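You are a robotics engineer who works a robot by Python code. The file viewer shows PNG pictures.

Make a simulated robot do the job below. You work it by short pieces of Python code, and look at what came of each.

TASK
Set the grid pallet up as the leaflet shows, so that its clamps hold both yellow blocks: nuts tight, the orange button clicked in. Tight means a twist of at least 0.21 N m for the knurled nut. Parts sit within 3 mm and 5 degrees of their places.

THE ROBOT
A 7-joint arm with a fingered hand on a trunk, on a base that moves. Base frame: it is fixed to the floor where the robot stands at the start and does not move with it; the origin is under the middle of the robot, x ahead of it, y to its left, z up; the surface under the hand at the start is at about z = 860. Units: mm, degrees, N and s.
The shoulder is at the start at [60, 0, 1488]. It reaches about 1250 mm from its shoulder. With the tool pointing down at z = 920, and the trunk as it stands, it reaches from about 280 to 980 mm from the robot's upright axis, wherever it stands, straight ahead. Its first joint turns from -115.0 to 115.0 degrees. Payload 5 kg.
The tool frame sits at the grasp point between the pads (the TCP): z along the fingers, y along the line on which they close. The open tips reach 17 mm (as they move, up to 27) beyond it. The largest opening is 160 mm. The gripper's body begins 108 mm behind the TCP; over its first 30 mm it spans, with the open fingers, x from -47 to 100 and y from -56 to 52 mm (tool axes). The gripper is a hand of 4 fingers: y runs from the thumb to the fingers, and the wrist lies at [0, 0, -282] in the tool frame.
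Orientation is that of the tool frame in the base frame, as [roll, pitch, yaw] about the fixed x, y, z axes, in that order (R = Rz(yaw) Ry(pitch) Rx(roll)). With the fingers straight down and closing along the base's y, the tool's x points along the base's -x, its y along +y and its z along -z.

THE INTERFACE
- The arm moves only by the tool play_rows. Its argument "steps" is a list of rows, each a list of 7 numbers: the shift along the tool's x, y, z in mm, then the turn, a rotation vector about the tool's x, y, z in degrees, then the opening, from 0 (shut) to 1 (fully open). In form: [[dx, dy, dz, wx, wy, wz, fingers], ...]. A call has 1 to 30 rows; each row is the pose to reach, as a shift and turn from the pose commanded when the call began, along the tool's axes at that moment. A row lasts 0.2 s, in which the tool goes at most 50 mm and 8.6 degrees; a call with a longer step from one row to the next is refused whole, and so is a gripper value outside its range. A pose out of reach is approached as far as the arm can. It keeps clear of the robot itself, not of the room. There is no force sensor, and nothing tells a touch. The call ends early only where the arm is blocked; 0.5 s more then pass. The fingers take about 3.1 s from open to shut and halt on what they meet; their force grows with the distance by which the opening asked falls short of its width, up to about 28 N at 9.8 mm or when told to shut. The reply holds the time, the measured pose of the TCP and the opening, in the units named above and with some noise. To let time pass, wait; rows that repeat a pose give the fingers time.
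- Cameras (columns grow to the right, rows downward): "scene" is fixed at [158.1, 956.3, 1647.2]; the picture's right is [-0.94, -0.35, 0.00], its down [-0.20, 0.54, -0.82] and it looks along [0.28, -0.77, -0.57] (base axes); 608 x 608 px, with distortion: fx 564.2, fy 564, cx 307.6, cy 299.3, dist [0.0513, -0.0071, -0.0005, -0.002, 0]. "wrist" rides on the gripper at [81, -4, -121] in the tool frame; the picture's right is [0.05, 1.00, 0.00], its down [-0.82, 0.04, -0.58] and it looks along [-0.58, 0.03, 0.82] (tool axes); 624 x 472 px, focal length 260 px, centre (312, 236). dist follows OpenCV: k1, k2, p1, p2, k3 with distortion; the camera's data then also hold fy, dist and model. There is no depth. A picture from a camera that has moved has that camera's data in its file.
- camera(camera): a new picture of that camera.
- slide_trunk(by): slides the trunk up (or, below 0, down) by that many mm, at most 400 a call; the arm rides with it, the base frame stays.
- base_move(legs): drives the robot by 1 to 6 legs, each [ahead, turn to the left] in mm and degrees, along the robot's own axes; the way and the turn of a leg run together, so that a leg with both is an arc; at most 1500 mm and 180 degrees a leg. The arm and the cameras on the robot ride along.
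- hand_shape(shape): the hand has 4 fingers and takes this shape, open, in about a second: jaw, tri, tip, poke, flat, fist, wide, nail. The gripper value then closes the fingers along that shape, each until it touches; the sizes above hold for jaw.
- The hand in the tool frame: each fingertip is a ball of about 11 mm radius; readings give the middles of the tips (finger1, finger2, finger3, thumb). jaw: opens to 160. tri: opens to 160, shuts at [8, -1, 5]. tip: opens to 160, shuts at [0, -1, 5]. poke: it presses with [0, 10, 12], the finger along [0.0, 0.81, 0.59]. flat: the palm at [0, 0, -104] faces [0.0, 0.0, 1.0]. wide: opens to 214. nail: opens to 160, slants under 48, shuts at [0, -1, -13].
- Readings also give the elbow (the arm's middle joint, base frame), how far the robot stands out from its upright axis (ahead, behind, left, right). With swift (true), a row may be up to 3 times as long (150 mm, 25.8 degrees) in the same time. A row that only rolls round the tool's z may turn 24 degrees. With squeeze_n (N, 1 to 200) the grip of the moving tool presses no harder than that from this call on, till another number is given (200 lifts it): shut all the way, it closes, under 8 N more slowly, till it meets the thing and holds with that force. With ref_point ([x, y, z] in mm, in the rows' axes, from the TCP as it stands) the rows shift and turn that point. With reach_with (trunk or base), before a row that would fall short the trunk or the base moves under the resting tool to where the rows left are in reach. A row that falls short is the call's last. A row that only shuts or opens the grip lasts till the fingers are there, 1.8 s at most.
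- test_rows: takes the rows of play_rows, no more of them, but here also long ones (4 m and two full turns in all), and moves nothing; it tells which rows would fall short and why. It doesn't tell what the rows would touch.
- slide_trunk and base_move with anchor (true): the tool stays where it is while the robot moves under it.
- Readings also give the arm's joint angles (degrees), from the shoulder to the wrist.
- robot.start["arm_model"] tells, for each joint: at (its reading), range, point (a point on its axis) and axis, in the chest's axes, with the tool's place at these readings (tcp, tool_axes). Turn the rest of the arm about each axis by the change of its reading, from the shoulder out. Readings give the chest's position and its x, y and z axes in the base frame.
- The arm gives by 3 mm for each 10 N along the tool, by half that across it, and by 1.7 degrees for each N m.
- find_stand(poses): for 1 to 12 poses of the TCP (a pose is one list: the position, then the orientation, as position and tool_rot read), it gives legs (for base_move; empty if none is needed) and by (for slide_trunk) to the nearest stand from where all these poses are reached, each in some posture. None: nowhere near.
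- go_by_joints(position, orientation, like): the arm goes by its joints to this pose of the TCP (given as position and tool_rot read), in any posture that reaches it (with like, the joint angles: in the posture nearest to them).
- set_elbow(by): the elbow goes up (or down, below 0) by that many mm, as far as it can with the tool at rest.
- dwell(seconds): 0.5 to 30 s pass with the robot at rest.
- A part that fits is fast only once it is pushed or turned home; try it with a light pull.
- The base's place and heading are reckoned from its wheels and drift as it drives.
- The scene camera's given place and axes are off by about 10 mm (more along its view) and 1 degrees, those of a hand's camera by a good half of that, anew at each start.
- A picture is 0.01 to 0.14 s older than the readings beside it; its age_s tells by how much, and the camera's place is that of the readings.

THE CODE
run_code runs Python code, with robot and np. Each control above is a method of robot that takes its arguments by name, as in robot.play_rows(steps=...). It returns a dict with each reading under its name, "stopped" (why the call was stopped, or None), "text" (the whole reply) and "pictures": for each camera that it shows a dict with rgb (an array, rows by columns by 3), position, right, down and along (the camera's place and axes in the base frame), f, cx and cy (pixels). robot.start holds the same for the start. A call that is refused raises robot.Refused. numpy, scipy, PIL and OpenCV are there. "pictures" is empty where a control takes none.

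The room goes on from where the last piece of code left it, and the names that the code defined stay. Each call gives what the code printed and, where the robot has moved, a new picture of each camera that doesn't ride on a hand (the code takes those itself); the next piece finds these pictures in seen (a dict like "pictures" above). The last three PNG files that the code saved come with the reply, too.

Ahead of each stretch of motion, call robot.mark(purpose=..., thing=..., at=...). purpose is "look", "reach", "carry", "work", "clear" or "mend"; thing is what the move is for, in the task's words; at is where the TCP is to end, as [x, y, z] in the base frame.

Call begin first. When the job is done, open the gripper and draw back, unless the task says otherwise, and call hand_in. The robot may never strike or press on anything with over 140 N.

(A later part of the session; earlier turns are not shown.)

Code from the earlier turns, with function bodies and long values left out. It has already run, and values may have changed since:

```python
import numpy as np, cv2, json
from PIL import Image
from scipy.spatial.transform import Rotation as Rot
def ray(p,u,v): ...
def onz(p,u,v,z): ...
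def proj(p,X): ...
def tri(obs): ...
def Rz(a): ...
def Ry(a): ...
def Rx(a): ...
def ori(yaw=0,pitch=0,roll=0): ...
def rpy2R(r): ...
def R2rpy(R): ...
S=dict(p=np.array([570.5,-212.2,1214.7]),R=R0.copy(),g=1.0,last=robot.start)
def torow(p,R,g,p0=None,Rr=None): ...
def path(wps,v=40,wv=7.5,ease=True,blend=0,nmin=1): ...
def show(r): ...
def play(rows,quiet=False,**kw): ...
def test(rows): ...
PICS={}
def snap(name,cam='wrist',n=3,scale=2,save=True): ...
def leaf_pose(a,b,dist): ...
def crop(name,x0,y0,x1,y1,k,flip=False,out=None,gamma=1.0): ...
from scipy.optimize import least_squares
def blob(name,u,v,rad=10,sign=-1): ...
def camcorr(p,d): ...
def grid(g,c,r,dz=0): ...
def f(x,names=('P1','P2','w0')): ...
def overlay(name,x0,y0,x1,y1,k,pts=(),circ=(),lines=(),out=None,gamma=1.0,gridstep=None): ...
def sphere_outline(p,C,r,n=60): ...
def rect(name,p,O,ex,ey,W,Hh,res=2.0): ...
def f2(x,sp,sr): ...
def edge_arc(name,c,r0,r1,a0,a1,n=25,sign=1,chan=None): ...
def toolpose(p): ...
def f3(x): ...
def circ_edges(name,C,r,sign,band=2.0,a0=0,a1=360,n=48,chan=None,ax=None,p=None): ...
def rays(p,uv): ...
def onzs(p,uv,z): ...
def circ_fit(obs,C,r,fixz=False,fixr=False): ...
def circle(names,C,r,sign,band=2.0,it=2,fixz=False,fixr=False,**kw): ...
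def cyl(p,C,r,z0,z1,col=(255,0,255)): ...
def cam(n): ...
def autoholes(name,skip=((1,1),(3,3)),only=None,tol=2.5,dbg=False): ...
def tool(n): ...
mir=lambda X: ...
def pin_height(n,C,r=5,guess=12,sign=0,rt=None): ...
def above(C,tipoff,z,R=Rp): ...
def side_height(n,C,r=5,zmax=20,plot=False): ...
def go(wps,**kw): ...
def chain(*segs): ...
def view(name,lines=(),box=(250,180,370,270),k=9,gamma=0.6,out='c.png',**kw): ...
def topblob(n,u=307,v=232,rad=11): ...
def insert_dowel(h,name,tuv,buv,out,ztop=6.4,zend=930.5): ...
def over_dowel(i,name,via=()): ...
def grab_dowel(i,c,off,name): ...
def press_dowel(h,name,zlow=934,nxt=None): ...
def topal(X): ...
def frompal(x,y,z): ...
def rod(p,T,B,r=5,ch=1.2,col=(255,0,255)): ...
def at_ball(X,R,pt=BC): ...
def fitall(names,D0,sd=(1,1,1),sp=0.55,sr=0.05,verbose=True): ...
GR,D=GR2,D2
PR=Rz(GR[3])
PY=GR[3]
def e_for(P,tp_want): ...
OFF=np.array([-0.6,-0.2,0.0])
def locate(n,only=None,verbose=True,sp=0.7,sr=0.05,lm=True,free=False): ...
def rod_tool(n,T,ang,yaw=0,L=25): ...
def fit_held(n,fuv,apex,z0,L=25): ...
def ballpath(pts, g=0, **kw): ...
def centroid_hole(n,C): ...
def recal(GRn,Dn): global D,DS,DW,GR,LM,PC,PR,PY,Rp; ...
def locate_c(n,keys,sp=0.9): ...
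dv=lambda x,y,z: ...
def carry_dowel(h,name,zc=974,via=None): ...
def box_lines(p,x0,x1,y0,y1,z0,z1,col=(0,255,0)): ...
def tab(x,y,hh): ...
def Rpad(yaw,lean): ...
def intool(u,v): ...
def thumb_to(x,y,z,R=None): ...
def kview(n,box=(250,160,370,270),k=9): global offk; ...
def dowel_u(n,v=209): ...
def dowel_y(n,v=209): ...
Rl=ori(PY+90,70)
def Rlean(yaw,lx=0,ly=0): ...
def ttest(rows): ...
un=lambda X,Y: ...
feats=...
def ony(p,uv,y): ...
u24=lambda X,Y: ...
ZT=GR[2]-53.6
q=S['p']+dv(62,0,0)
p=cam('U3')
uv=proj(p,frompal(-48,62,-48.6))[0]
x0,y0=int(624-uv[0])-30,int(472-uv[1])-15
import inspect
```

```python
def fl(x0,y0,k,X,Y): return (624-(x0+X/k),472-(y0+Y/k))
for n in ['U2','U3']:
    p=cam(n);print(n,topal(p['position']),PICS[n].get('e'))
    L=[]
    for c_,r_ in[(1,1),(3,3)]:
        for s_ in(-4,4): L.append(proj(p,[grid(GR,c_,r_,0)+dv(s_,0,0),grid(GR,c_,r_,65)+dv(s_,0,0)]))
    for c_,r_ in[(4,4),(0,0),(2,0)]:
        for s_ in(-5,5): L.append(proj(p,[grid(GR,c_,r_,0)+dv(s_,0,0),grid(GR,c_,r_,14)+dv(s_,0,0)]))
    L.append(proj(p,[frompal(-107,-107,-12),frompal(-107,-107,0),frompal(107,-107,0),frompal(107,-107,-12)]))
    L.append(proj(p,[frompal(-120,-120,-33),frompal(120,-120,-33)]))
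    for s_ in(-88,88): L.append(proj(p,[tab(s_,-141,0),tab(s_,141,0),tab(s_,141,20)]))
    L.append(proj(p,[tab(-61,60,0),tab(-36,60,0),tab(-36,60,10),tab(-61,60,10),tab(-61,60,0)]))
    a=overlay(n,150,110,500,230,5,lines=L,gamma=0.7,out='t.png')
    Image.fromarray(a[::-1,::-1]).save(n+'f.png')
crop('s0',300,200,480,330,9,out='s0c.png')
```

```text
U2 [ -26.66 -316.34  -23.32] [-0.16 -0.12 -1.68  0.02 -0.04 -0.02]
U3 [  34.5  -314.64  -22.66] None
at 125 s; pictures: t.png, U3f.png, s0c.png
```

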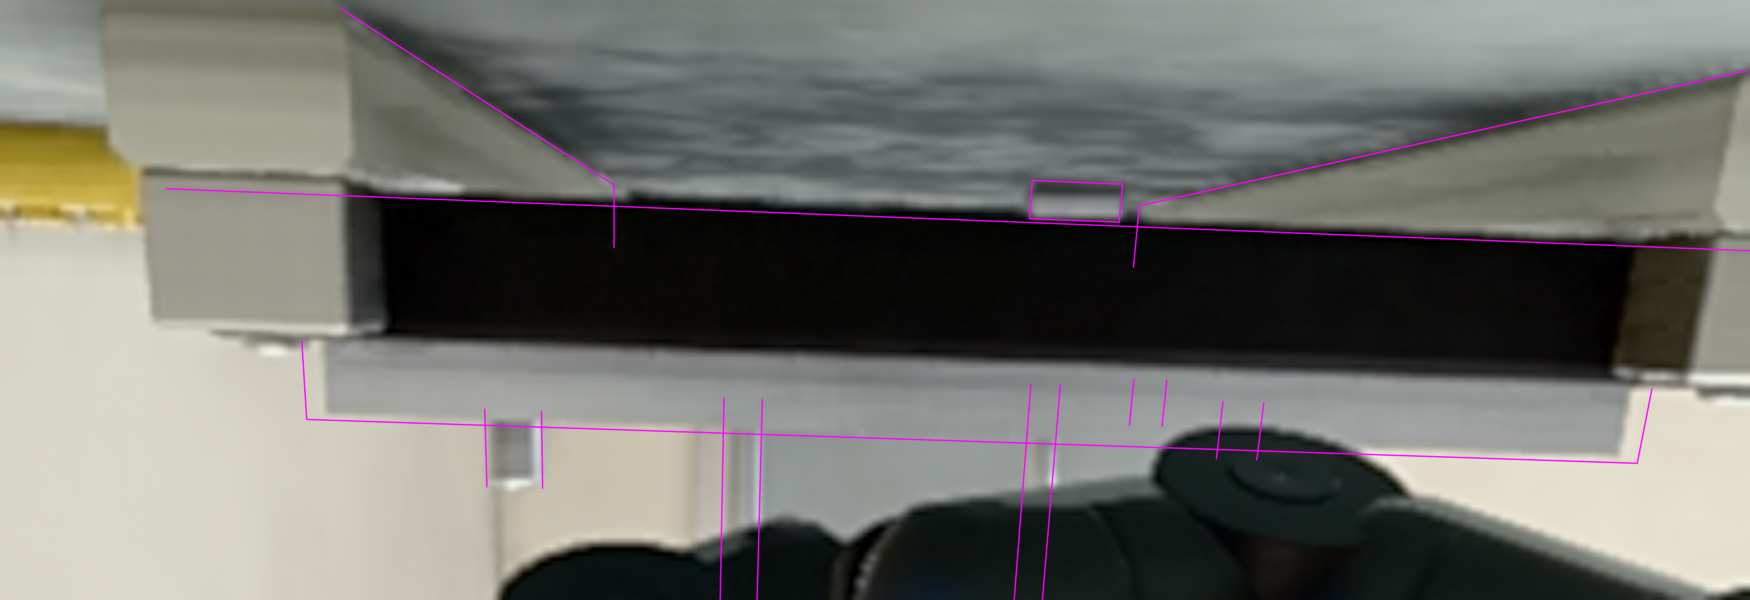

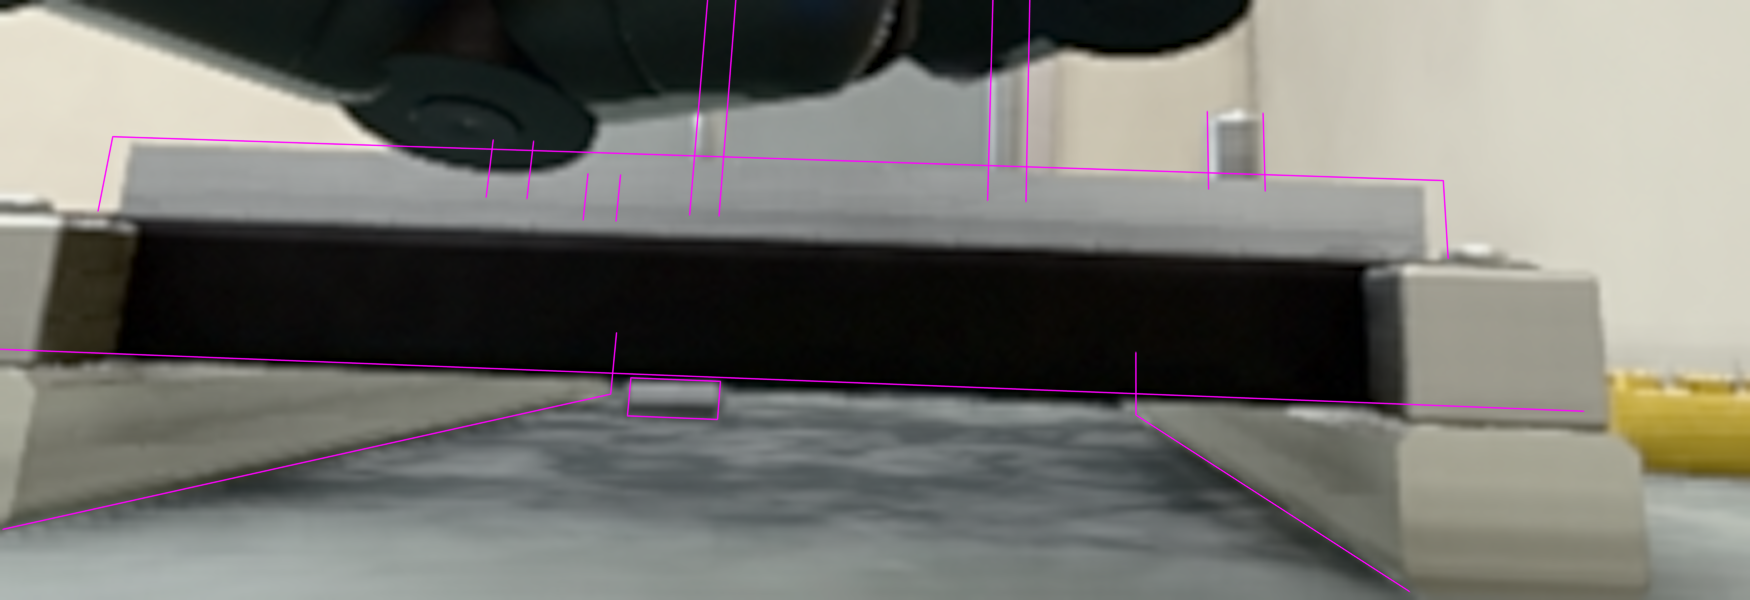

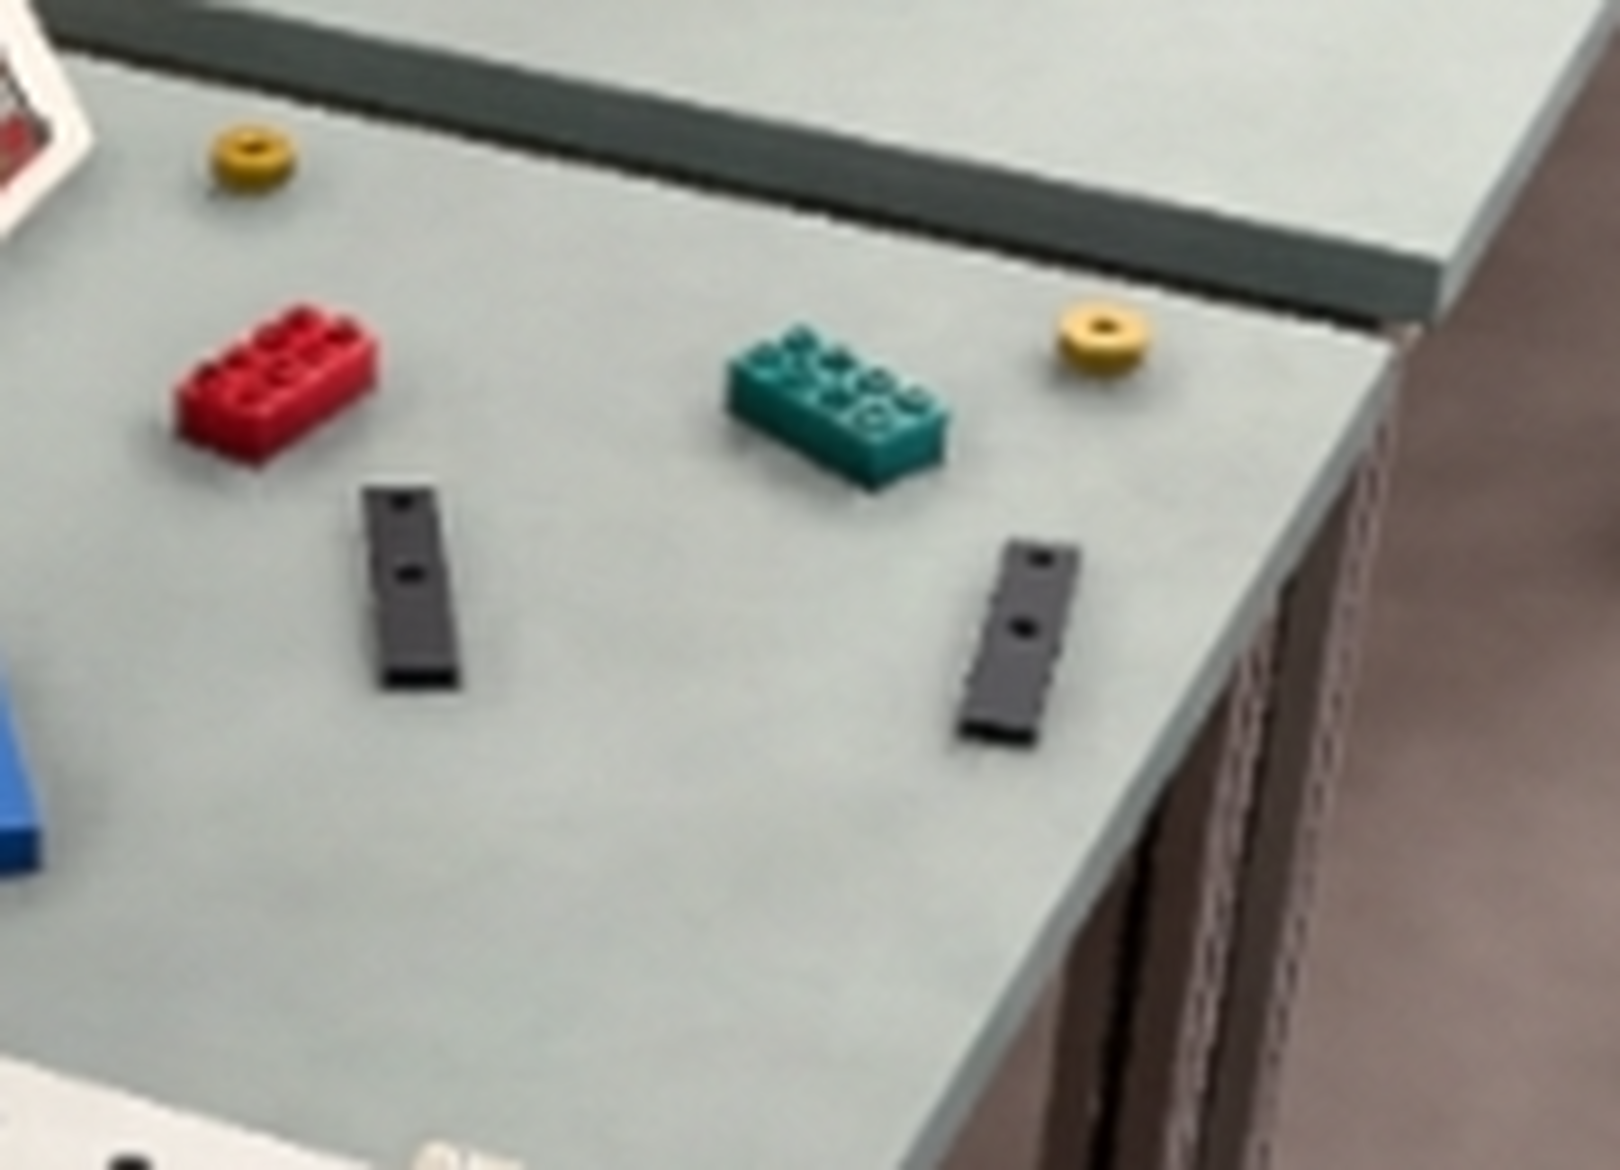

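```python
PICS['U3']['e']=np.array(PICS['U2']['e'])*[0,0,0.7,1,1,1]
for X2,X3 in((538,488),(988,940)):
    X,res=tri([(cam('U2'),*fl(270,308,24,X2,400)),(cam('U3'),*fl(229,306,24,X3,430))]);print(topal(X),res)
sc=cam('s0')
def s0p(X,Y,z): return onz(sc,300+X/9,200+Y/9,z)
for nm,pts in (('strap1',[(362,487),(436,485),(459,673),(381,675),(401,501),(408,573)]),('strap2',[(1006,540),(1082,545),(1036,728),(958,722),(1041,557),(1023,627)])):
    P_=[s0p(*q_,866) for q_ in pts];print(nm,np.array(P_)[:,:2].round(1).tolist());a=(P_[0]+P_[1])/2;b=(P_[2]+P_[3])/2;print(' len',np.linalg.norm(a-b),'w',np.linalg.norm(P_[0]-P_[1]),np.linalg.norm(P_[2]-P_[3]),'dir',np.degrees(np.arctan2(*(a-b)[1::-1])),np.linalg.norm(P_[4]-P_[5]))
print(S['last']['text'])
# which wrist pictures saw strap 1
for n,p in PICS.items():
    if 'dist' in p: continue
    c=cam(n);X=np.array([522,-270,866.]);
    if (X-c['position'])@c['along']>50:
        uv=proj(c,X)[0]
        if 0<uv[0]<624 and 0<uv[1]<472: print(n,uv,np.linalg.norm(X-c['position']))
print(robot.start['arm_model'])
```

```text
[-61.52  60.77 -51.95] [0.6, 0.6]
[-35.7   62.78 -51.09] [0.7, 0.7]
strap1 [[538.2, -311.9], [517.7, -320.6], [480.5, -222.6], [501.0, -214.0], [524.7, -308.1], [510.4, -269.5]]
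 len 104.7607654076937 w 22.281637186250435 22.16305753562952 dir -69.20392014638593 41.165915834994934
strap2 [[350.7, -347.4], [329.2, -352.2], [321.6, -250.4], [342.5, -246.0], [339.0, -341.4], [335.9, -301.4]]
 len 101.92987269921497 w 22.026604230910667 21.431358280558698 dir -85.57775423684369 40.063648334167844
time: 124.9
position: [531.3, -12.5, 934.5]
tool_rot: [179.5, 69.9, -96.7]
opening: 0.0
shape: poke
fingertips: [[29.9, 14.6, -39.1], [-0.2, 14.6, -38.9], [-29.8, 14.3, -38.3], [-0.1, -0.4, 5.4]]
joint angles: [51.6, 88.4, 20.3, 98.0, -140.0, -51.7, -77.5]
elbow: [382.8, -384.4, 1462.4]
joints allow a turn about the tool's z of: [270.0, -110.0]
trunk travel left (down, up): [-843.0, 147.0]
robot x, y, heading: [2.1, -1.0, 0.1]
stands out: [582.0, 310.0, 350.0, 475.0]
chest position: [-0.3, -0.5, 1489.9]
chest axes: [[1.0, -0.0001, -0.0003], [0.0001, 1.0, -0.0001], [0.0003, 0.0001, 1.0]]
w0 [274.35  86.09] 478.68376859625346
{'at': [24.34, 32.33, 1.97, 120.49, -2.23, 27.22, -110.69], 'range': [[-112.0, 112.0], [-18.0, 155.0], [-147.0, 147.0], [2.0, 147.0], [-164.0, 164.0], [-115.0, 115.0], [-172.0, 172.0]], 'point': [[59.9, 0.0, -99.9], [59.9, 0.0, 0.1], [132.9, -33.0, 126.6], [337.0, -123.7, 398.8], [435.4, -162.6, 287.4], [569.6, -213.0, 8.8], [569.6, -213.0, -61.2]], 'axis': [[0.0001, 0.0, -1.0], [0.4121, 0.9111, 0.0], [0.4872, -0.2204, 0.845], [0.3854, 0.9226, 0.0184], [0.4282, -0.1611, -0.8892], [0.3532, 0.9356, 0.0006], [0.0003, 0.0005, -1.0]], 'slides': [False, False, False, False, False, False, False], 'tcp': [569.7, -212.9, -272.9], 'tool_axes': [[-1.0, -0.0001, -0.0003], [-0.0001, 1.0, 0.0005], [0.0003, 0.0005, -1.0]]}
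at 125 s; pictures: none, as the robot has not moved
```

```python
AM=robot.start['arm_model'];CH=np.array([0,0,1488.])
print(robot.start.get('chest_position'),[k for k in S['last'].keys()])
JR=np.array(AM['range'])
def fk(q,ch=np.array([-0.3,-0.5,1489.9])):
    R=np.eye(3);t=np.zeros(3);pts=[]
    for i in range(7):
        a=np.array(AM['axis'][i]);a=a/np.linalg.norm(a);p=np.array(AM['point'][i])
        pts.append(R@p+t+ch)
        Ri=Rot.from_rotvec(a*np.radians(q[i]-AM['at'][i])).as_matrix()
        t=R@(p-Ri@p)+t;R=R@Ri
    return R@np.array(AM['tcp'])+t+ch,R@np.array(AM['tool_axes']).T,pts
def ik(p,R,q0,w=0.02):
    def f(q):
        a,B,_=fk(q);return np.r_[a-p,Rot.from_matrix(B@R.T).as_rotvec(degrees=True)*5,(q-q0)*w]
    q0=np.array(q0,float)
    o=least_squares(f,np.clip(q0,JR[:,0]+.1,JR[:,1]-.1),bounds=(JR[:,0],JR[:,1]));return o.x,np.abs(o.fun[:6]).max()
qn=np.array(S['last']['joint_angles'] if 'joint_angles' in S['last'] else [51.6,88.4,20.3,98,-140,-51.7,-77.5])
print(fk(qn)[0],R2rpy(fk(qn)[1]))
Rs=ori(-69)
p1=np.array([520,-90,1060.]);R1=ori(PY+70,45)
rows=path([(S['p']+[0,0,50],S['R'],1),(p1,R1,1)],v=40,blend=.7)
print(ttest(rows))
q=qn
for p_,R_,g_ in rows: q,e=ik(p_,R_,q)
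print(q,e)
pe=np.array([520,-295,1010.]);qe,e=ik(pe,Rs,[31,30,0,120,0,27,-48]);print(qe,e)
for t in np.linspace(0,1,11):
    a,B,_=fk(q+(qe-q)*t);print(a.round(),(a+B@[100,0,-120]).round(),(a+B@[0,124,0]).round())
rows2=path([(S['p']+[0,0,50],S['R'],1),(p1,R1,1),(pe,Rs,1)],v=45,wv=8.4,blend=.7)
print(len(rows2),ttest(rows2))
```

```text
None ['stopped', 'text', 'time', 'position', 'tool_rot', 'opening', 'shape', 'fingertips', 'joint angles', 'elbow', "joints allow a turn about the tool's z of", 'trunk travel left (down, up)', 'robot x, y, heading', 'stands out', 'chest position', 'chest axes', 'pictures']
[529.38 -12.86 933.33] [179.36  70.05 -96.62]
every row is in reach
[  62.86   63.56   28.26  126.07 -120.48  -19.61  -79.79] 0.000599811224410228
[ 33.03  55.05   0.48 116.23  -2.62   8.74 -51.16] 0.001763169572587423
[ 520.  -90. 1060.] [ 451. -229. 1074.] [ 409.  -35. 1060.]
[ 531. -117. 1040.] [ 438. -239. 1069.] [ 435.  -40. 1053.]
[ 538. -145. 1022.] [ 426. -245. 1068.] [ 461.  -50. 1044.]
[ 539. -175. 1008.] [ 417. -248. 1071.] [ 488.  -65. 1034.]
[ 537. -203.  997.] [ 410. -248. 1076.] [ 514.  -85. 1024.]
[ 533. -229.  990.] [ 408. -244. 1083.] [ 538. -108. 1015.]
[ 527. -252.  988.] [ 412. -237. 1091.] [ 561. -135. 1008.]
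[ 522. -270.  989.] [ 421. -228. 1100.] [ 582. -163. 1004.]
[ 518. -284.  994.] [ 436. -219. 1110.] [ 602. -193. 1002.]
[ 517. -292. 1001.] [ 457. -210. 1120.] [ 619. -222. 1004.]
[ 520. -295. 1010.] [ 484. -202. 1130.] [ 636. -251. 1010.]
23 every row is in reach
at 125 s; pictures: scene
```

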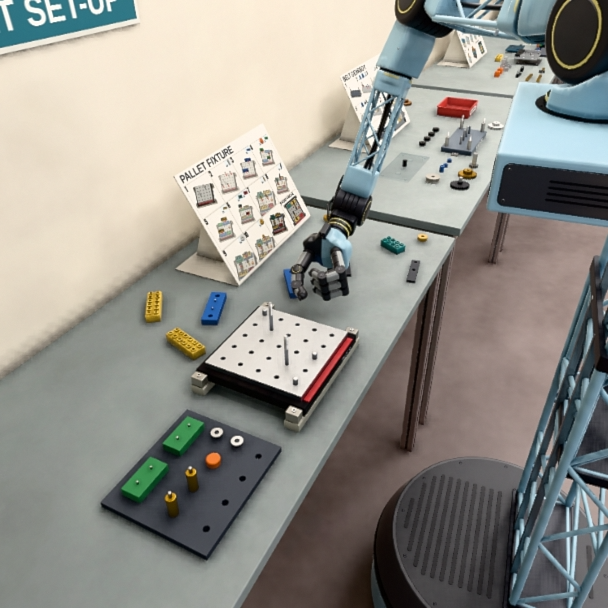

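```python
robot.mark(purpose='mend',thing='black strap (to fish the dowel out)',at=[526,-305,860])
r=play(rows)
print(r['joint angles'])
def gbj(p,R,like):
    r=robot.go_by_joints(position=list(map(float,p)),orientation=list(map(float,R2rpy(R))),like=list(map(float,like)))
    S['p'],S['R'],S['last']=np.array(p,float),R,r;show(r);print(r['stopped'],r['joint angles']);return r
def shape(s):
    r=robot.hand_shape(shape=s);S['g']=1.0;S['last']=r;print(r['stopped'],r['fingertips']);return r
pe=np.array([522,-300,1000.])
gbj(pe,Rs,qe)
shape('nail')
snap('R1')
```

```text
t 126.7 pos [518.6, -93.1, 1059.8] rot [179.9, 44.8, -116.4] open 0.0 q [62.3, 63.0, 27.4, 126.2, -119.6, -20.2, -80.5]  
   cmd [ 520.  -90. 1060.] err [-1.4 -3.1 -0.2] rot err [-0.15  0.15 -0.04]
[62.3, 63.0, 27.4, 126.2, -119.6, -20.2, -80.5]
t 131.7 pos [522.2, -300.6, 999.8] rot [179.8, 0.0, 110.7] open 0.0 q [33.4, 56.1, 0.4, 115.2, -1.8, 8.6, -52.1]  
None [33.4, 56.1, 0.4, 115.2, -1.8, 8.6, -52.1]
None [[30.6, 117.2, -9.1], [-0.5, 88.8, 6.4], [-29.6, 121.6, -12.1], [-0.2, -82.2, 9.1]]
at 133 s; pictures: scene, R1.png
```

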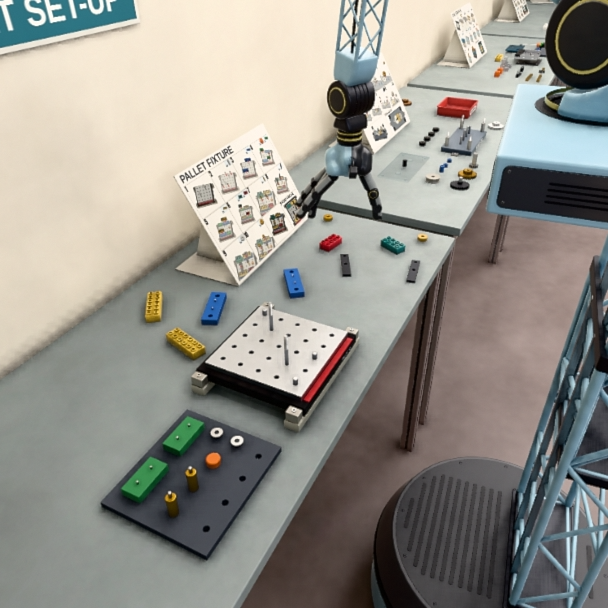

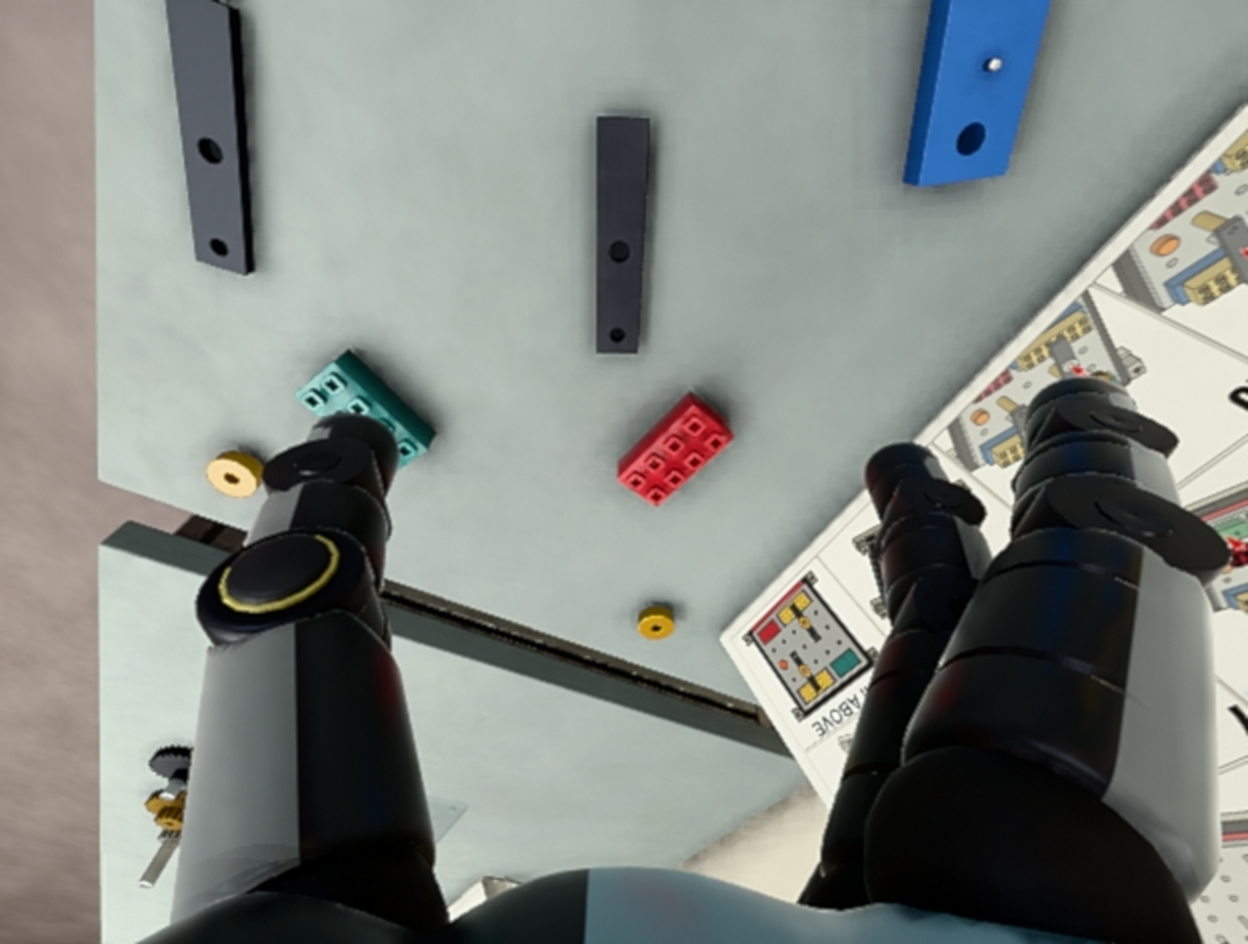

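```python
from scipy.ndimage import map_coordinates
def rectpts(c,yaw,L,W,z):
    R=Rz(yaw);return [np.array([c[0],c[1],z])+R@np.array([a*L/2,b*W/2,0]) for a,b in((1,1),(-1,1),(-1,-1),(1,-1))]
def line_edges(n,A,B,band=3,m=12,t0=.12,t1=.88,sign=0,ch=None):
    "edge points (pixels) near the projected segment A-B"
    p=cam(n);im=PICS[n]['avg'];out=[]
    a,b=proj(p,[A,B]);d=(b-a)/np.linalg.norm(b-a);nr=np.array([-d[1],d[0]])
    for t in np.linspace(t0,t1,m):
        u=proj(p,A+(B-A)*t)[0]
        if not(4<u[0]<im.shape[1]-4 and 4<u[1]<im.shape[0]-4): continue
        s=np.arange(-band-1,band+1.01,.1)
        prof=np.mean([[map_coordinates(im[...,k],[u[1]+s*nr[1]+o*d[1]-.5,u[0]+s*nr[0]+o*d[0]-.5],order=1) for k in range(3)] for o in(-1,0,1)],0)
        g=np.linalg.norm(prof[:,10:]-prof[:,:-10],axis=0);sg=s[5:-5]
        i=np.argmax(g)
        if g[i]<8 or i<3 or i>len(g)-4: continue
        lo,hi=max(0,i-12),min(len(g),i+13);w=np.clip(g[lo:hi]-.4*g[i],0,None)
        out.append(u+nr*(w@sg[lo:hi])/w.sum())
    return np.array(out)
def seg_res(n,A,B,U):
    a,b=proj(cam(n),[A,B]);d=(b-a)/np.linalg.norm(b-a);return (U-a)@np.array([-d[1],d[0]])
def fit_model(names,edges,x0,prior,band=3,it=3,verbose=True,**kw):
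    "edges(x,n)-> list of (A,B[,t0,t1]); prior: sigma per parameter"
    x=np.array(x0,float);x0=x.copy()
    for k in range(it):
        obs=[(n,j,line_edges(n,e[0],e[1],band if k==0 else min(band,1.5),**({'t0':e[2],'t1':e[3]} if len(e)>2 else {}),**kw)) for n in names for j,e in enumerate(edges(x,n))]
        obs=[o for o in obs if len(o[2])]
        def f(x_):
            E={n:edges(x_,n) for n in names}
            return np.concatenate([seg_res(n,E[n][j][0],E[n][j][1],U)/.25 for n,j,U in obs]+[(x_-x0)/np.array(prior)])
        o=least_squares(f,x,loss='soft_l1');x=o.x
    if verbose: print('fit',x.round(2),'rms px',round(float(np.sqrt(np.mean(o.fun[:-len(x)]**2))*.25),2),'n',[len(o_[2]) for o_ in obs])
    return x
def box_sil(c,yaw,L,W,z0,z1,n):
    "silhouette edges (top or bottom) of an upright box, by side"
    T=rectpts(c,yaw,L,W,z1);B=rectpts(c,yaw,L,W,z0);o=cam(n)['position'];E=[]
    for i in range(4):
        a,b=T[i],T[(i+1)%4];nr=(a+b)/2-np.array([c[0],c[1],z1]);vis=(o-(a+b)/2)@nr>0
        E.append((B[i],B[(i+1)%4]) if vis else (a,b))
    return E
P=PICS['R1'];P['e']=e_for(P,(toolpose(P)[0]+P['cp']+OFF)/2);c=cam('R1')
pp=lambda X,Y,z:onz(c,X/2,Y/2,z)
h1,h2=pp(619,251,866),pp(617,335,866);print('holes',h1,h2,np.linalg.norm(h1-h2))
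cs=[pp(*q_,866) for q_ in[(597,117),(649,118),(637,353),(597,352)]];print(np.round(cs,1))
c0=np.mean(cs,0)
ST1=fit_model(['R1'],lambda x,n:box_sil(x[:2],x[2],x[3],x[4],ZT,ZT+6,n),[c0[0],c0[1],111,102,22],[5,5,5,5,3])
print('strap2 holes',pp(209,150,866),pp(218,246,866))
print('nuts',pp(231,478,872),pp(656,626,872))
print('red',np.round([pp(*q_,879) for q_ in[(694,404),(734,436),(657,505),(618,472)]],1))
print('teal',np.round([pp(*q_,879) for q_ in[(333,363),(297,398),(420,441)]],1))
print('blue',pp(971,139,874),pp(994,64,880))
view('R1',[proj(c,e) for e in box_sil(ST1[:2],*ST1[2:],ZT,ZT+6,'R1')],box=(250,45,380,260),k=6,gamma=.8)
```

```text
holes [ 509.18 -267.22  866.  ] [ 524.17 -304.96  866.  ] 40.60387845489496
[[ 480.5 -223.1  866. ]
 [ 500.3 -214.9  866. ]
 [ 537.6 -309.8  866. ]
 [ 518.1 -317.5  866. ]]
fit [ 509.52 -266.37  111.54  102.52   22.4 ] rms px 0.22 n [12, 12, 12, 12]
strap2 holes [ 334.53 -298.81  866.  ] [ 337.62 -338.74  866.  ]
nuts [ 346.86 -473.69  872.  ] [ 637.9  -498.24  872.  ]
red [[ 574.6 -319.2  879. ]
 [ 604.2 -328.   879. ]
 [ 585.9 -388.6  879. ]
 [ 554.7 -375.4  879. ]]
teal [[ 397.1 -370.   879. ]
 [ 382.  -397.6  879. ]
 [ 445.9 -399.   879. ]]
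blue [ 624.12 -168.9   874.  ] [ 611.07 -148.53  880.  ]
at 133 s; pictures: c.png
```

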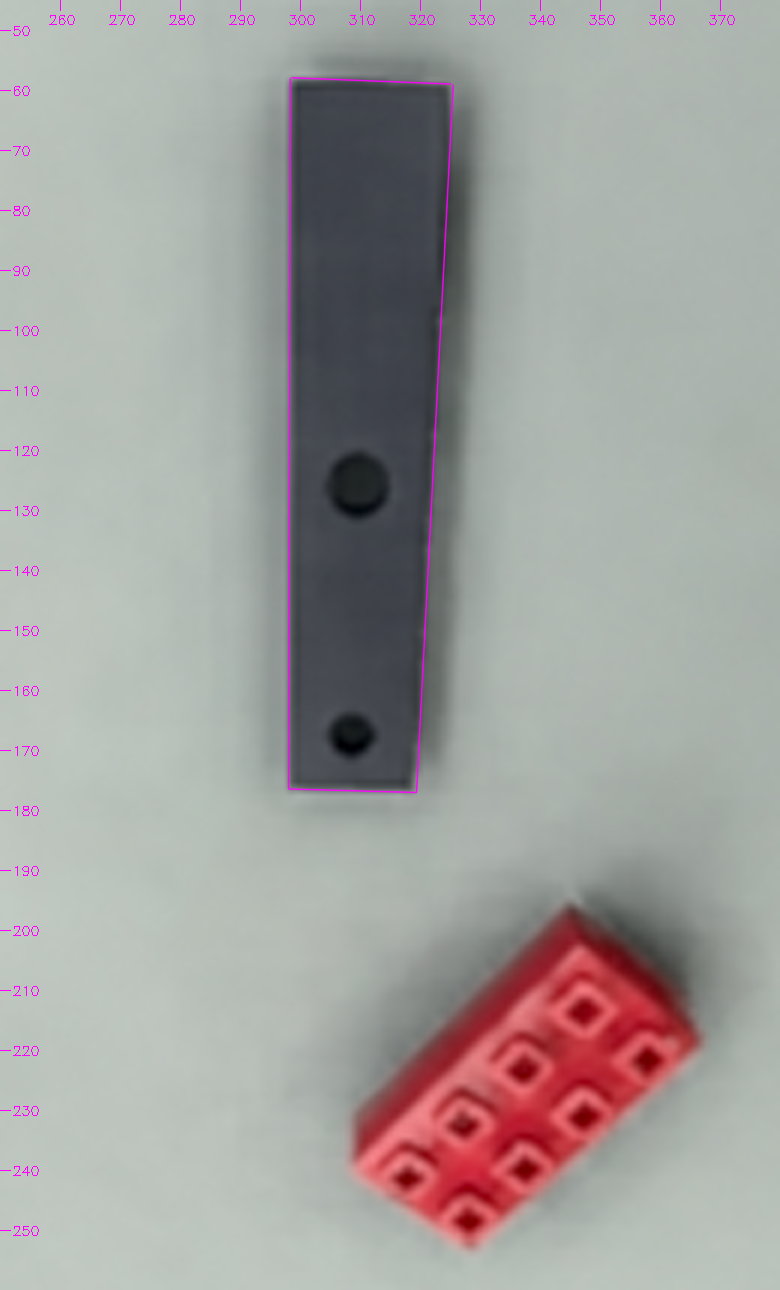

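```python
Rs=ori(ST1[2]-180);ds=Rs[:,0];print(ds)
G=np.array([ST1[0],ST1[1],0])-ds*40.5
pg=above(G,[0.4,-0.8,0],ZT-1.0,Rs)-OFF
go([(pg+[0,0,60],Rs,50/160),(pg+[0,0,14],Rs,33/160)],v=14)
robot.play_rows(steps=[[0,0,0,0,0,0,33/160]]*2)
S['last']=robot.dwell(seconds=0.5);print(S['last']['fingertips'],S['last']['opening'])
P=snap('R2');P['e']=e_for(P,(toolpose(P)[0]+P['cp']+OFF)/2)
ST1b=fit_model(['R2'],lambda x,n:box_sil(x[:2],x[2],x[3],x[4],ZT,ZT+6,n),ST1,[5,5,5,1,1])
```

```text
[-0.37  0.93  0.  ]
t 135.2 pos [526.9, -304.9, 873.2] rot [179.8, 0.0, 111.4] open 44.9 q [33.4, 70.7, 0.3, 105.8, -3.0, 3.5, -51.6]  
   cmd [ 525.87 -303.92  873.12] err [ 1.03 -0.98  0.08] rot err [ 0.07 -0.19 -0.14]
[[29.9, 124.8, -16.0], [-0.2, 27.0, -11.3], [-30.1, 123.7, -13.1], [0.5, -30.1, -13.6]] 32.4
fit [ 508.91 -266.75  111.34  102.94   22.06] rms px 0.45 n [12, 12, 12, 12]
at 137 s; pictures: scene, R2.png
```

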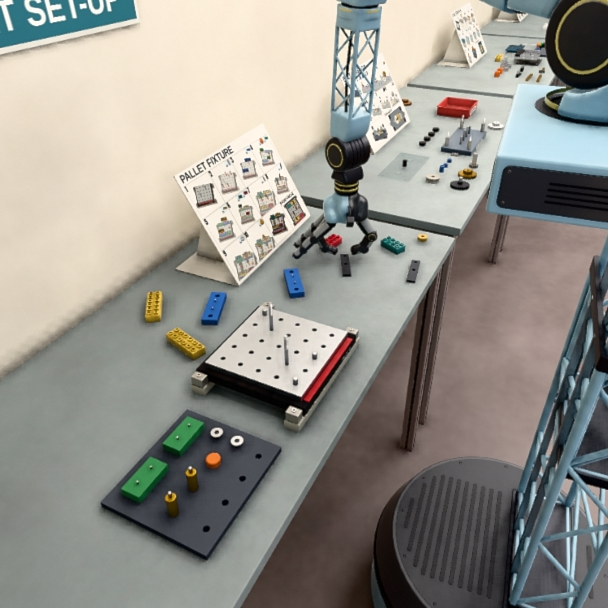

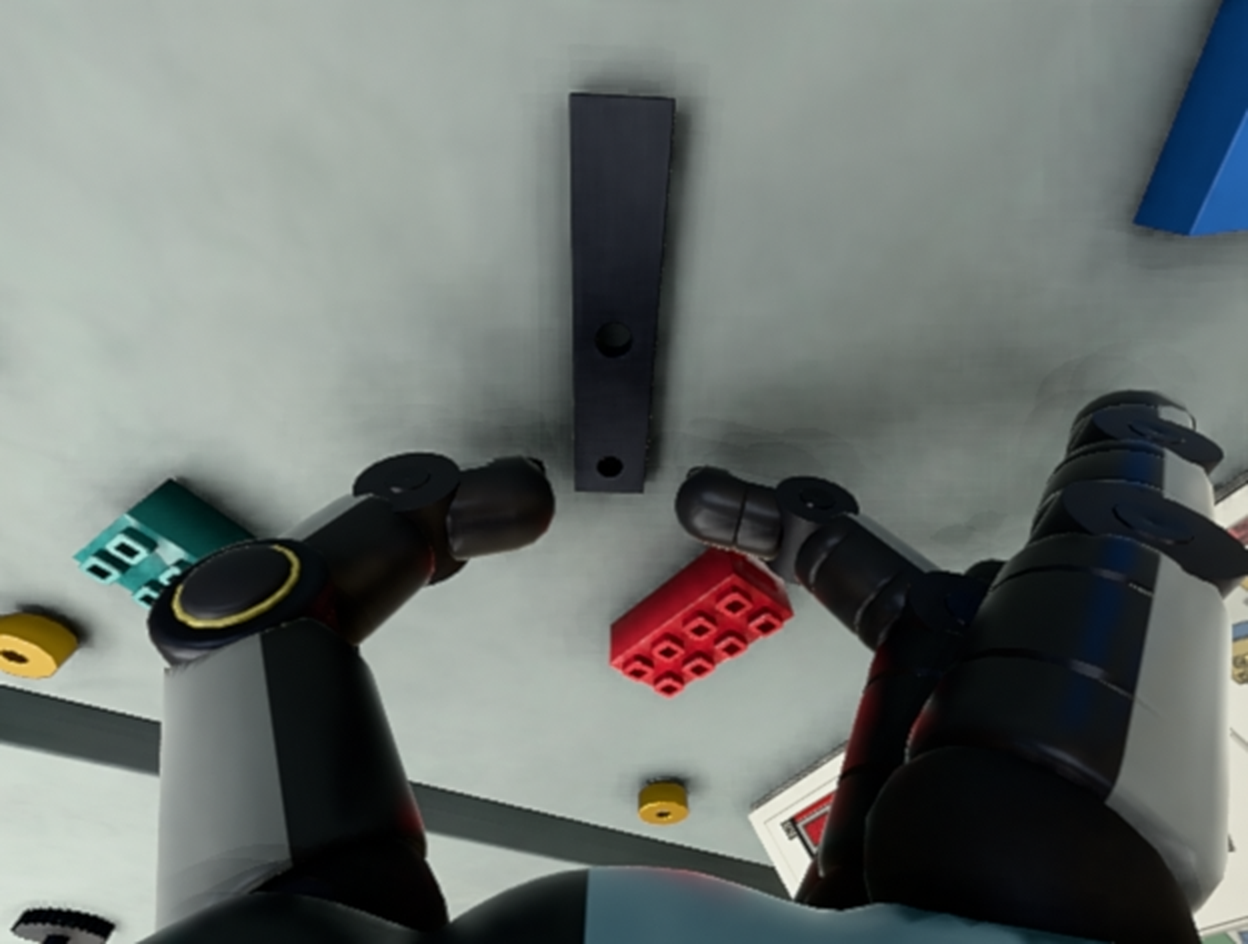

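```python
crop('R2',215,200,405,300,9,gamma=.45,out='c.png')
print(tool('R2'),ST1b)
```

```text
(array([ 526.13, -304.28,  872.83]), array([[-0.36,  0.93, -0.  ],
       [ 0.93,  0.36, -0.  ],
       [-0.  , -0.  , -1.  ]])) [ 508.91 -266.75  111.34  102.94   22.06]
at 137 s; pictures: c.png
```

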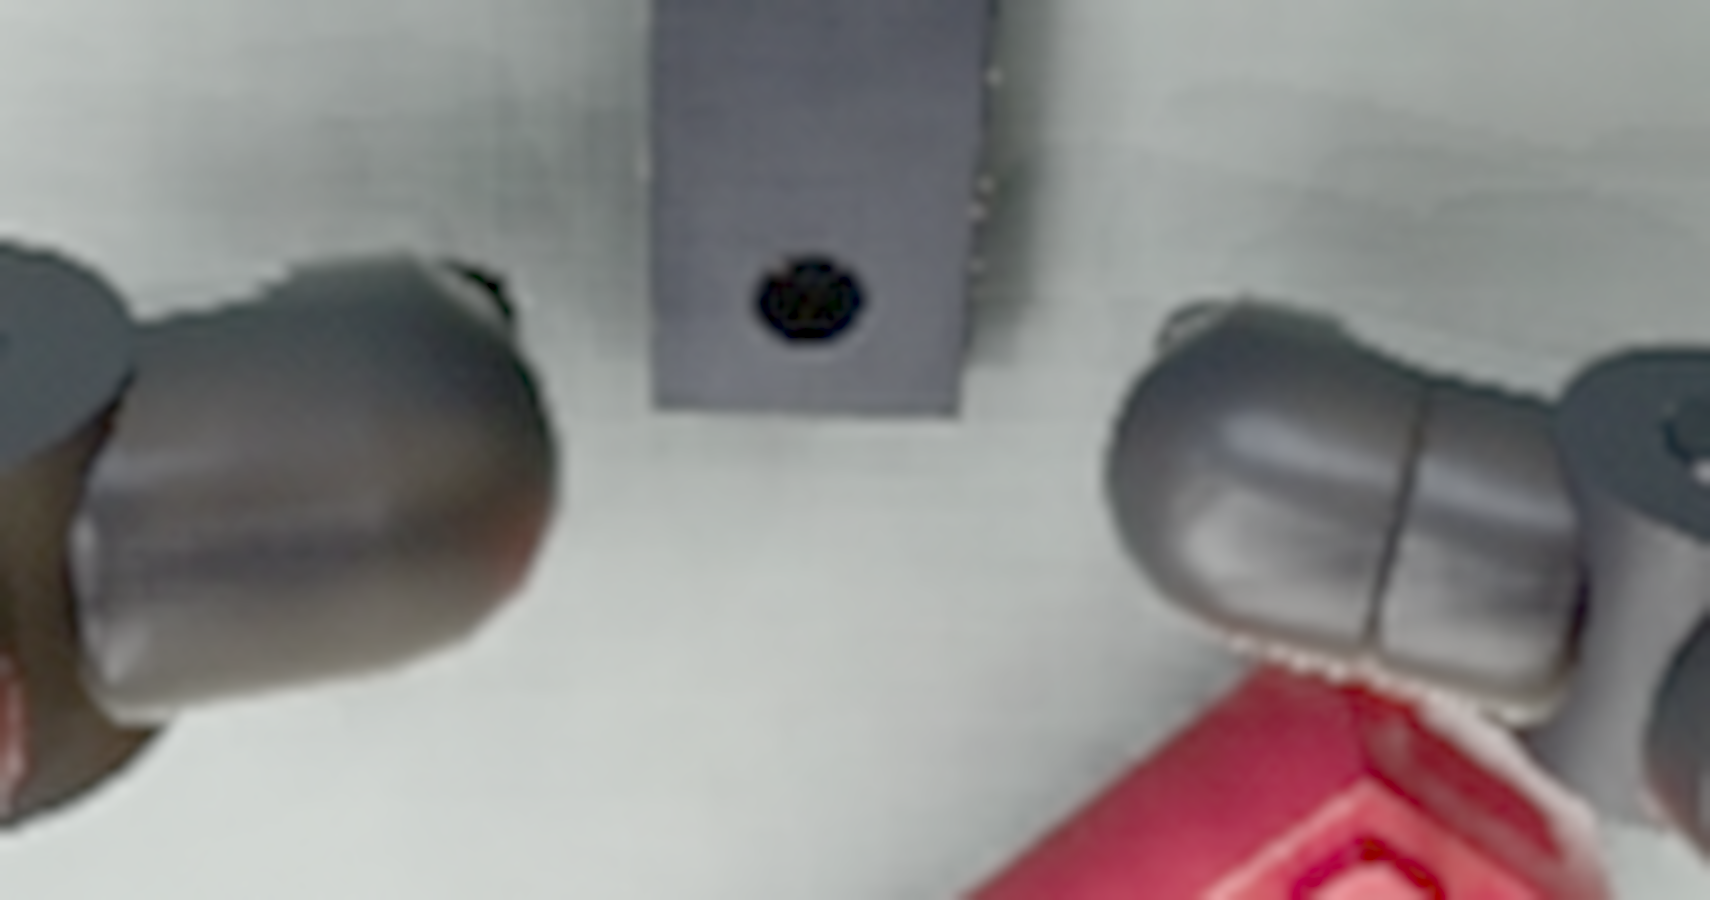

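```python
G=np.array([ST1b[0],ST1b[1],0])-ds*42
off=tool('R2')[0]-PICS['R2']['cp'];off[2]=0
pg=above(G,[0.2,-1.2,0],ZT-0.9,Rs)-off;print(pg)
go([(pg+[0,0,4],Rs,33/160),(pg,Rs,33/160),(pg,Rs,33/160)],v=6,ease=False)
r=play([(pg,Rs,0)]*3,squeeze_n=6);print(r['fingertips'])
r=play([(pg,Rs,0)]*3,squeeze_n=20);print(r['fingertips'])
snap('R3',save=False)
r=play([(pg+[0,0,z],Rs,0) for z in(3,8,14,20,25,25)]);print(r['fingertips'])
snap('R4',save=False)
a=np.hstack([overlay(n,230,0,400,320,4,gamma=.6,out='t.png') for n in('R3','R4')]);Image.fromarray(a).save('t.png')
```

```text
[ 525.26 -305.2   859.22]
t 137.9 pos [524.5, -305.7, 859.8] rot [179.8, 0.0, 111.4] open 32.3 q [33.7, 72.2, 0.3, 104.7, -3.2, 3.0, -51.6]  
   cmd [ 525.26 -305.2   859.22] err [-0.76 -0.5   0.58] rot err [ 0.07 -0.19 -0.14]
t 139.0 pos [524.5, -305.6, 860.3] rot [179.8, 0.0, 111.4] open 16.8 q [33.6, 72.2, 0.3, 104.8, -3.2, 3.0, -51.6]  
   cmd [ 525.26 -305.2   859.22] err [-0.76 -0.4   1.08] rot err [ 0.07 -0.19 -0.14]
[[29.9, 124.8, -16.0], [0.7, 18.4, -11.0], [-29.6, 124.6, -15.1], [0.0, -23.0, -13.4]]
t 140.1 pos [525.2, -305.6, 862.2] rot [178.9, 0.0, 111.4] open 13.7 q [34.6, 71.9, 1.1, 105.2, -3.6, 2.3, -52.0]  
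   cmd [ 525.26 -305.2   859.22] err [-0.06 -0.4   2.98] rot err [ 0.4  -1.02 -0.14]
[[29.8, 110.9, -5.7], [-0.3, 16.8, -11.9], [-30.1, 110.8, -4.5], [0.6, -22.2, -14.0]]
t 141.7 pos [526.7, -305.6, 884.5] rot [179.9, 0.0, 111.3] open 9.9 q [33.6, 69.4, 0.3, 106.8, -3.4, 3.7, -51.4]  
   cmd [ 525.26 -305.2   884.22] err [ 1.44 -0.4   0.28] rot err [ 0.04 -0.09 -0.24]
[[31.2, 98.1, 1.9], [0.3, 14.6, -10.6], [-29.9, 98.7, 3.2], [0.0, -21.1, -12.8]]
at 142 s; pictures: scene, t.png
```

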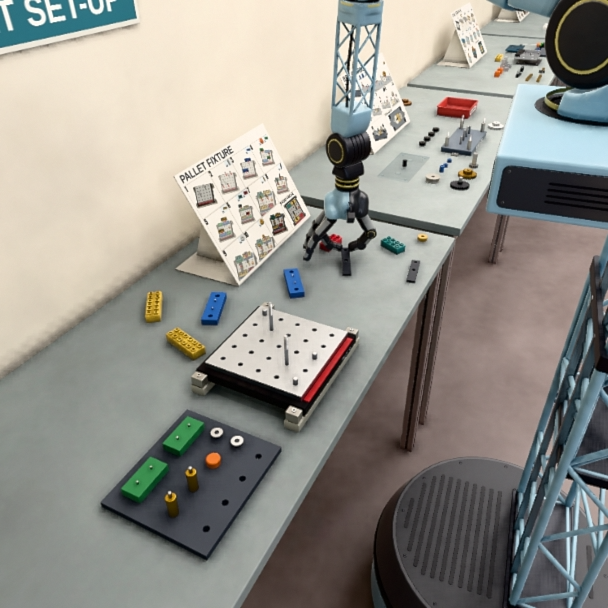

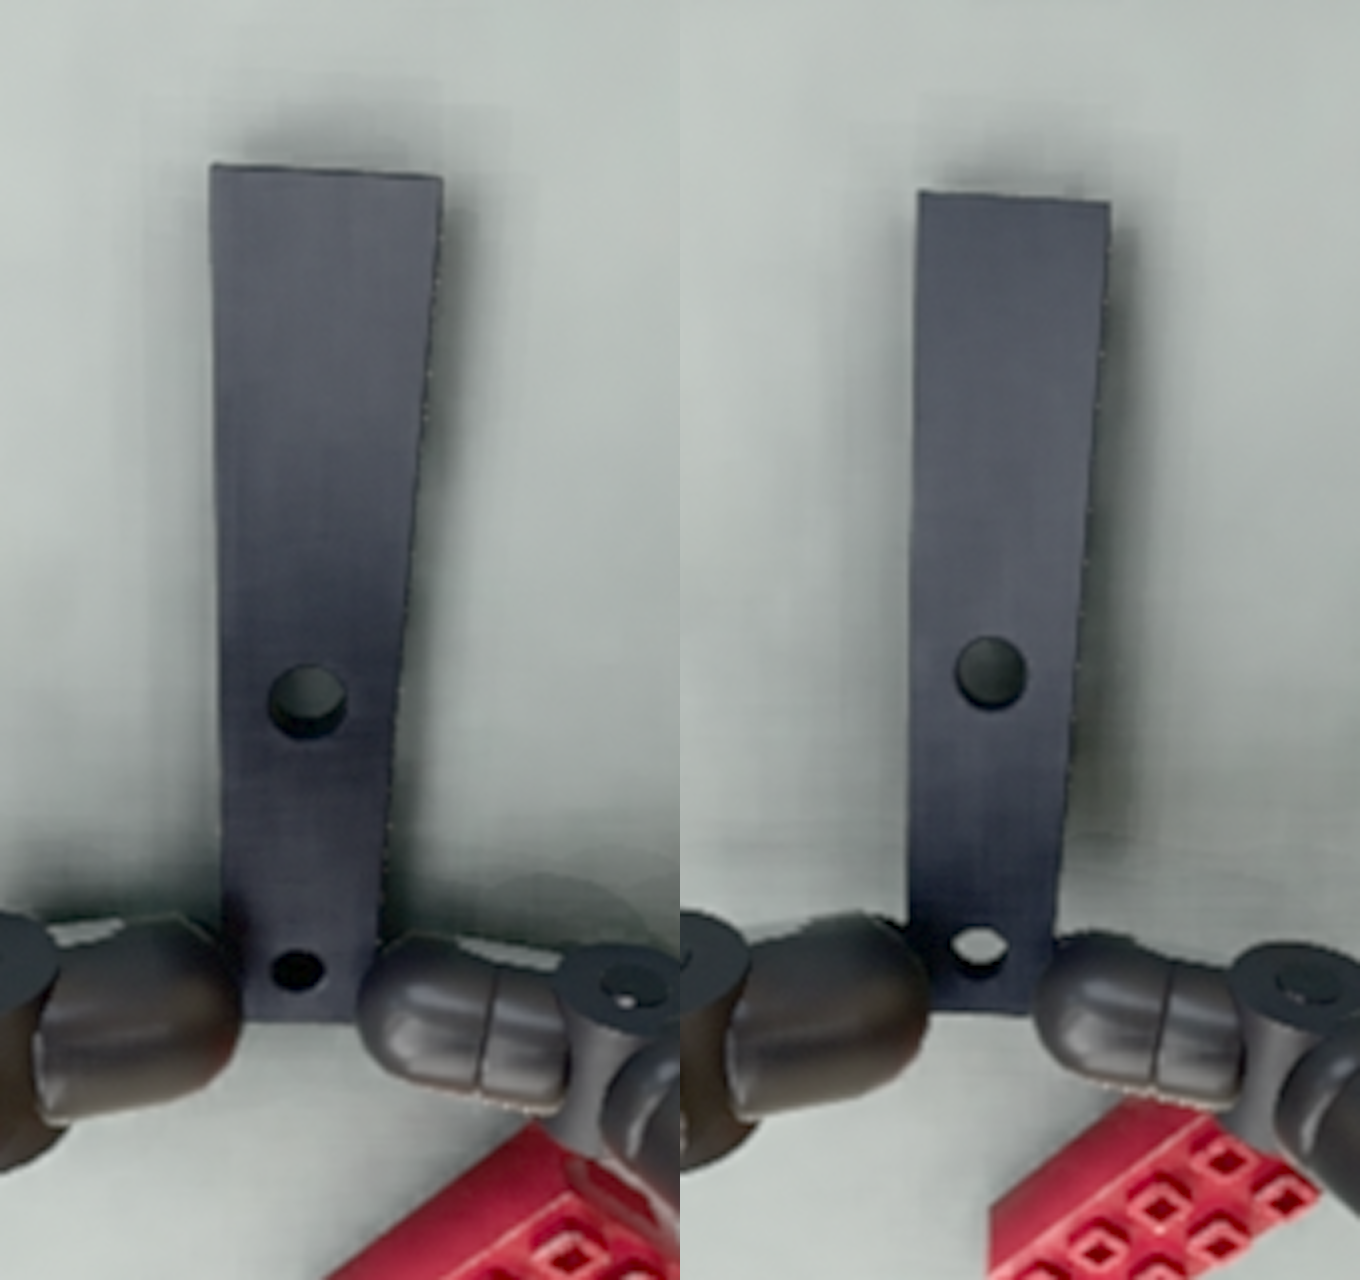

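```python
def strap_frame(x,n):
    "x: pinch-end top centre in the tool frame (3), rotvec (3)"
    tp,tR=tool(n);R=tR@Rot.from_rotvec(x[3:6],degrees=True).as_matrix();return tp+tR@x[:3],R
SL,SW=102.3,22.2
def strap_edges(x,n):
    o,R=strap_frame(x,n);P_=lambda a,b:o+R@[a,b,0]
    return [(P_(0,-SW/2),P_(SL,-SW/2),.2,.95),(P_(0,SW/2),P_(SL,SW/2),.2,.95),(P_(SL,-SW/2),P_(SL,SW/2)),(P_(0,-SW/2),P_(0,SW/2),.3,.7)]
def fit_strap(n,pts):
    # pts: pixels of nose left, nose right, middle hole, end hole
    M=np.array([[SL,-SW/2,0],[SL,SW/2,0],[50.5,0,0],[10.3,0,0]])
    def f(x):
        o,R=strap_frame(x,n);return np.r_[(proj(cam(n),o+M@R.T)-np.array(pts)).ravel(),x[3]*.02]
    x=least_squares(f,[-9,-1,-6,0,0,0]).x;print('pts',x.round(1))
    return fit_model([n],strap_edges,x,[3,3,3,5,5,5],band=2)
for n,o_,pts in(('R3',0,[(211,163),(443,178),(307,702),(298,971)]),('R4',680,[(919,190),(1110,203),(991,673),(978,952)])):
    P=PICS[n];P['e']=np.zeros(6)
    x=fit_strap(n,[(230+(a-o_)/4,b/4) for a,b in pts]);o,R=strap_frame(x,n);print(n,'end',o,'nose',o+R@[SL,0,0])
snap('R4b',save=False);print(np.abs(PICS['R4b']['avg']-PICS['R4']['avg']).mean())
crop('R4',240,205,380,280,12,gamma=.45,out='c.png')
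snap('sB',cam='scene',n=6,save=False);crop('sB',290,200,440,300,10,out='t.png')
```

```text
pts [-8.4 -2.7 -6.  10.8 -0.6  0.3]
fit [-8.14 -2.4  -5.53  1.88 -1.57 -0.07] rms px 0.38 n [12, 12, 12, 12]
R3 end [ 527.23 -315.28  866.7 ] nose [ 490.06 -220.02  863.77]
pts [ -7.7  -2.9  -4.2  -1.5 -12.2   0.7]
fit [ -6.03  -2.71  -5.99  -1.68 -15.58   0.37] rms px 0.36 n [12, 12, 12, 12]
R4 end [ 524.25 -311.88  889.67] nose [ 489.5  -219.69  862.12]
4.709201
at 142 s; pictures: c.png, t.png
```

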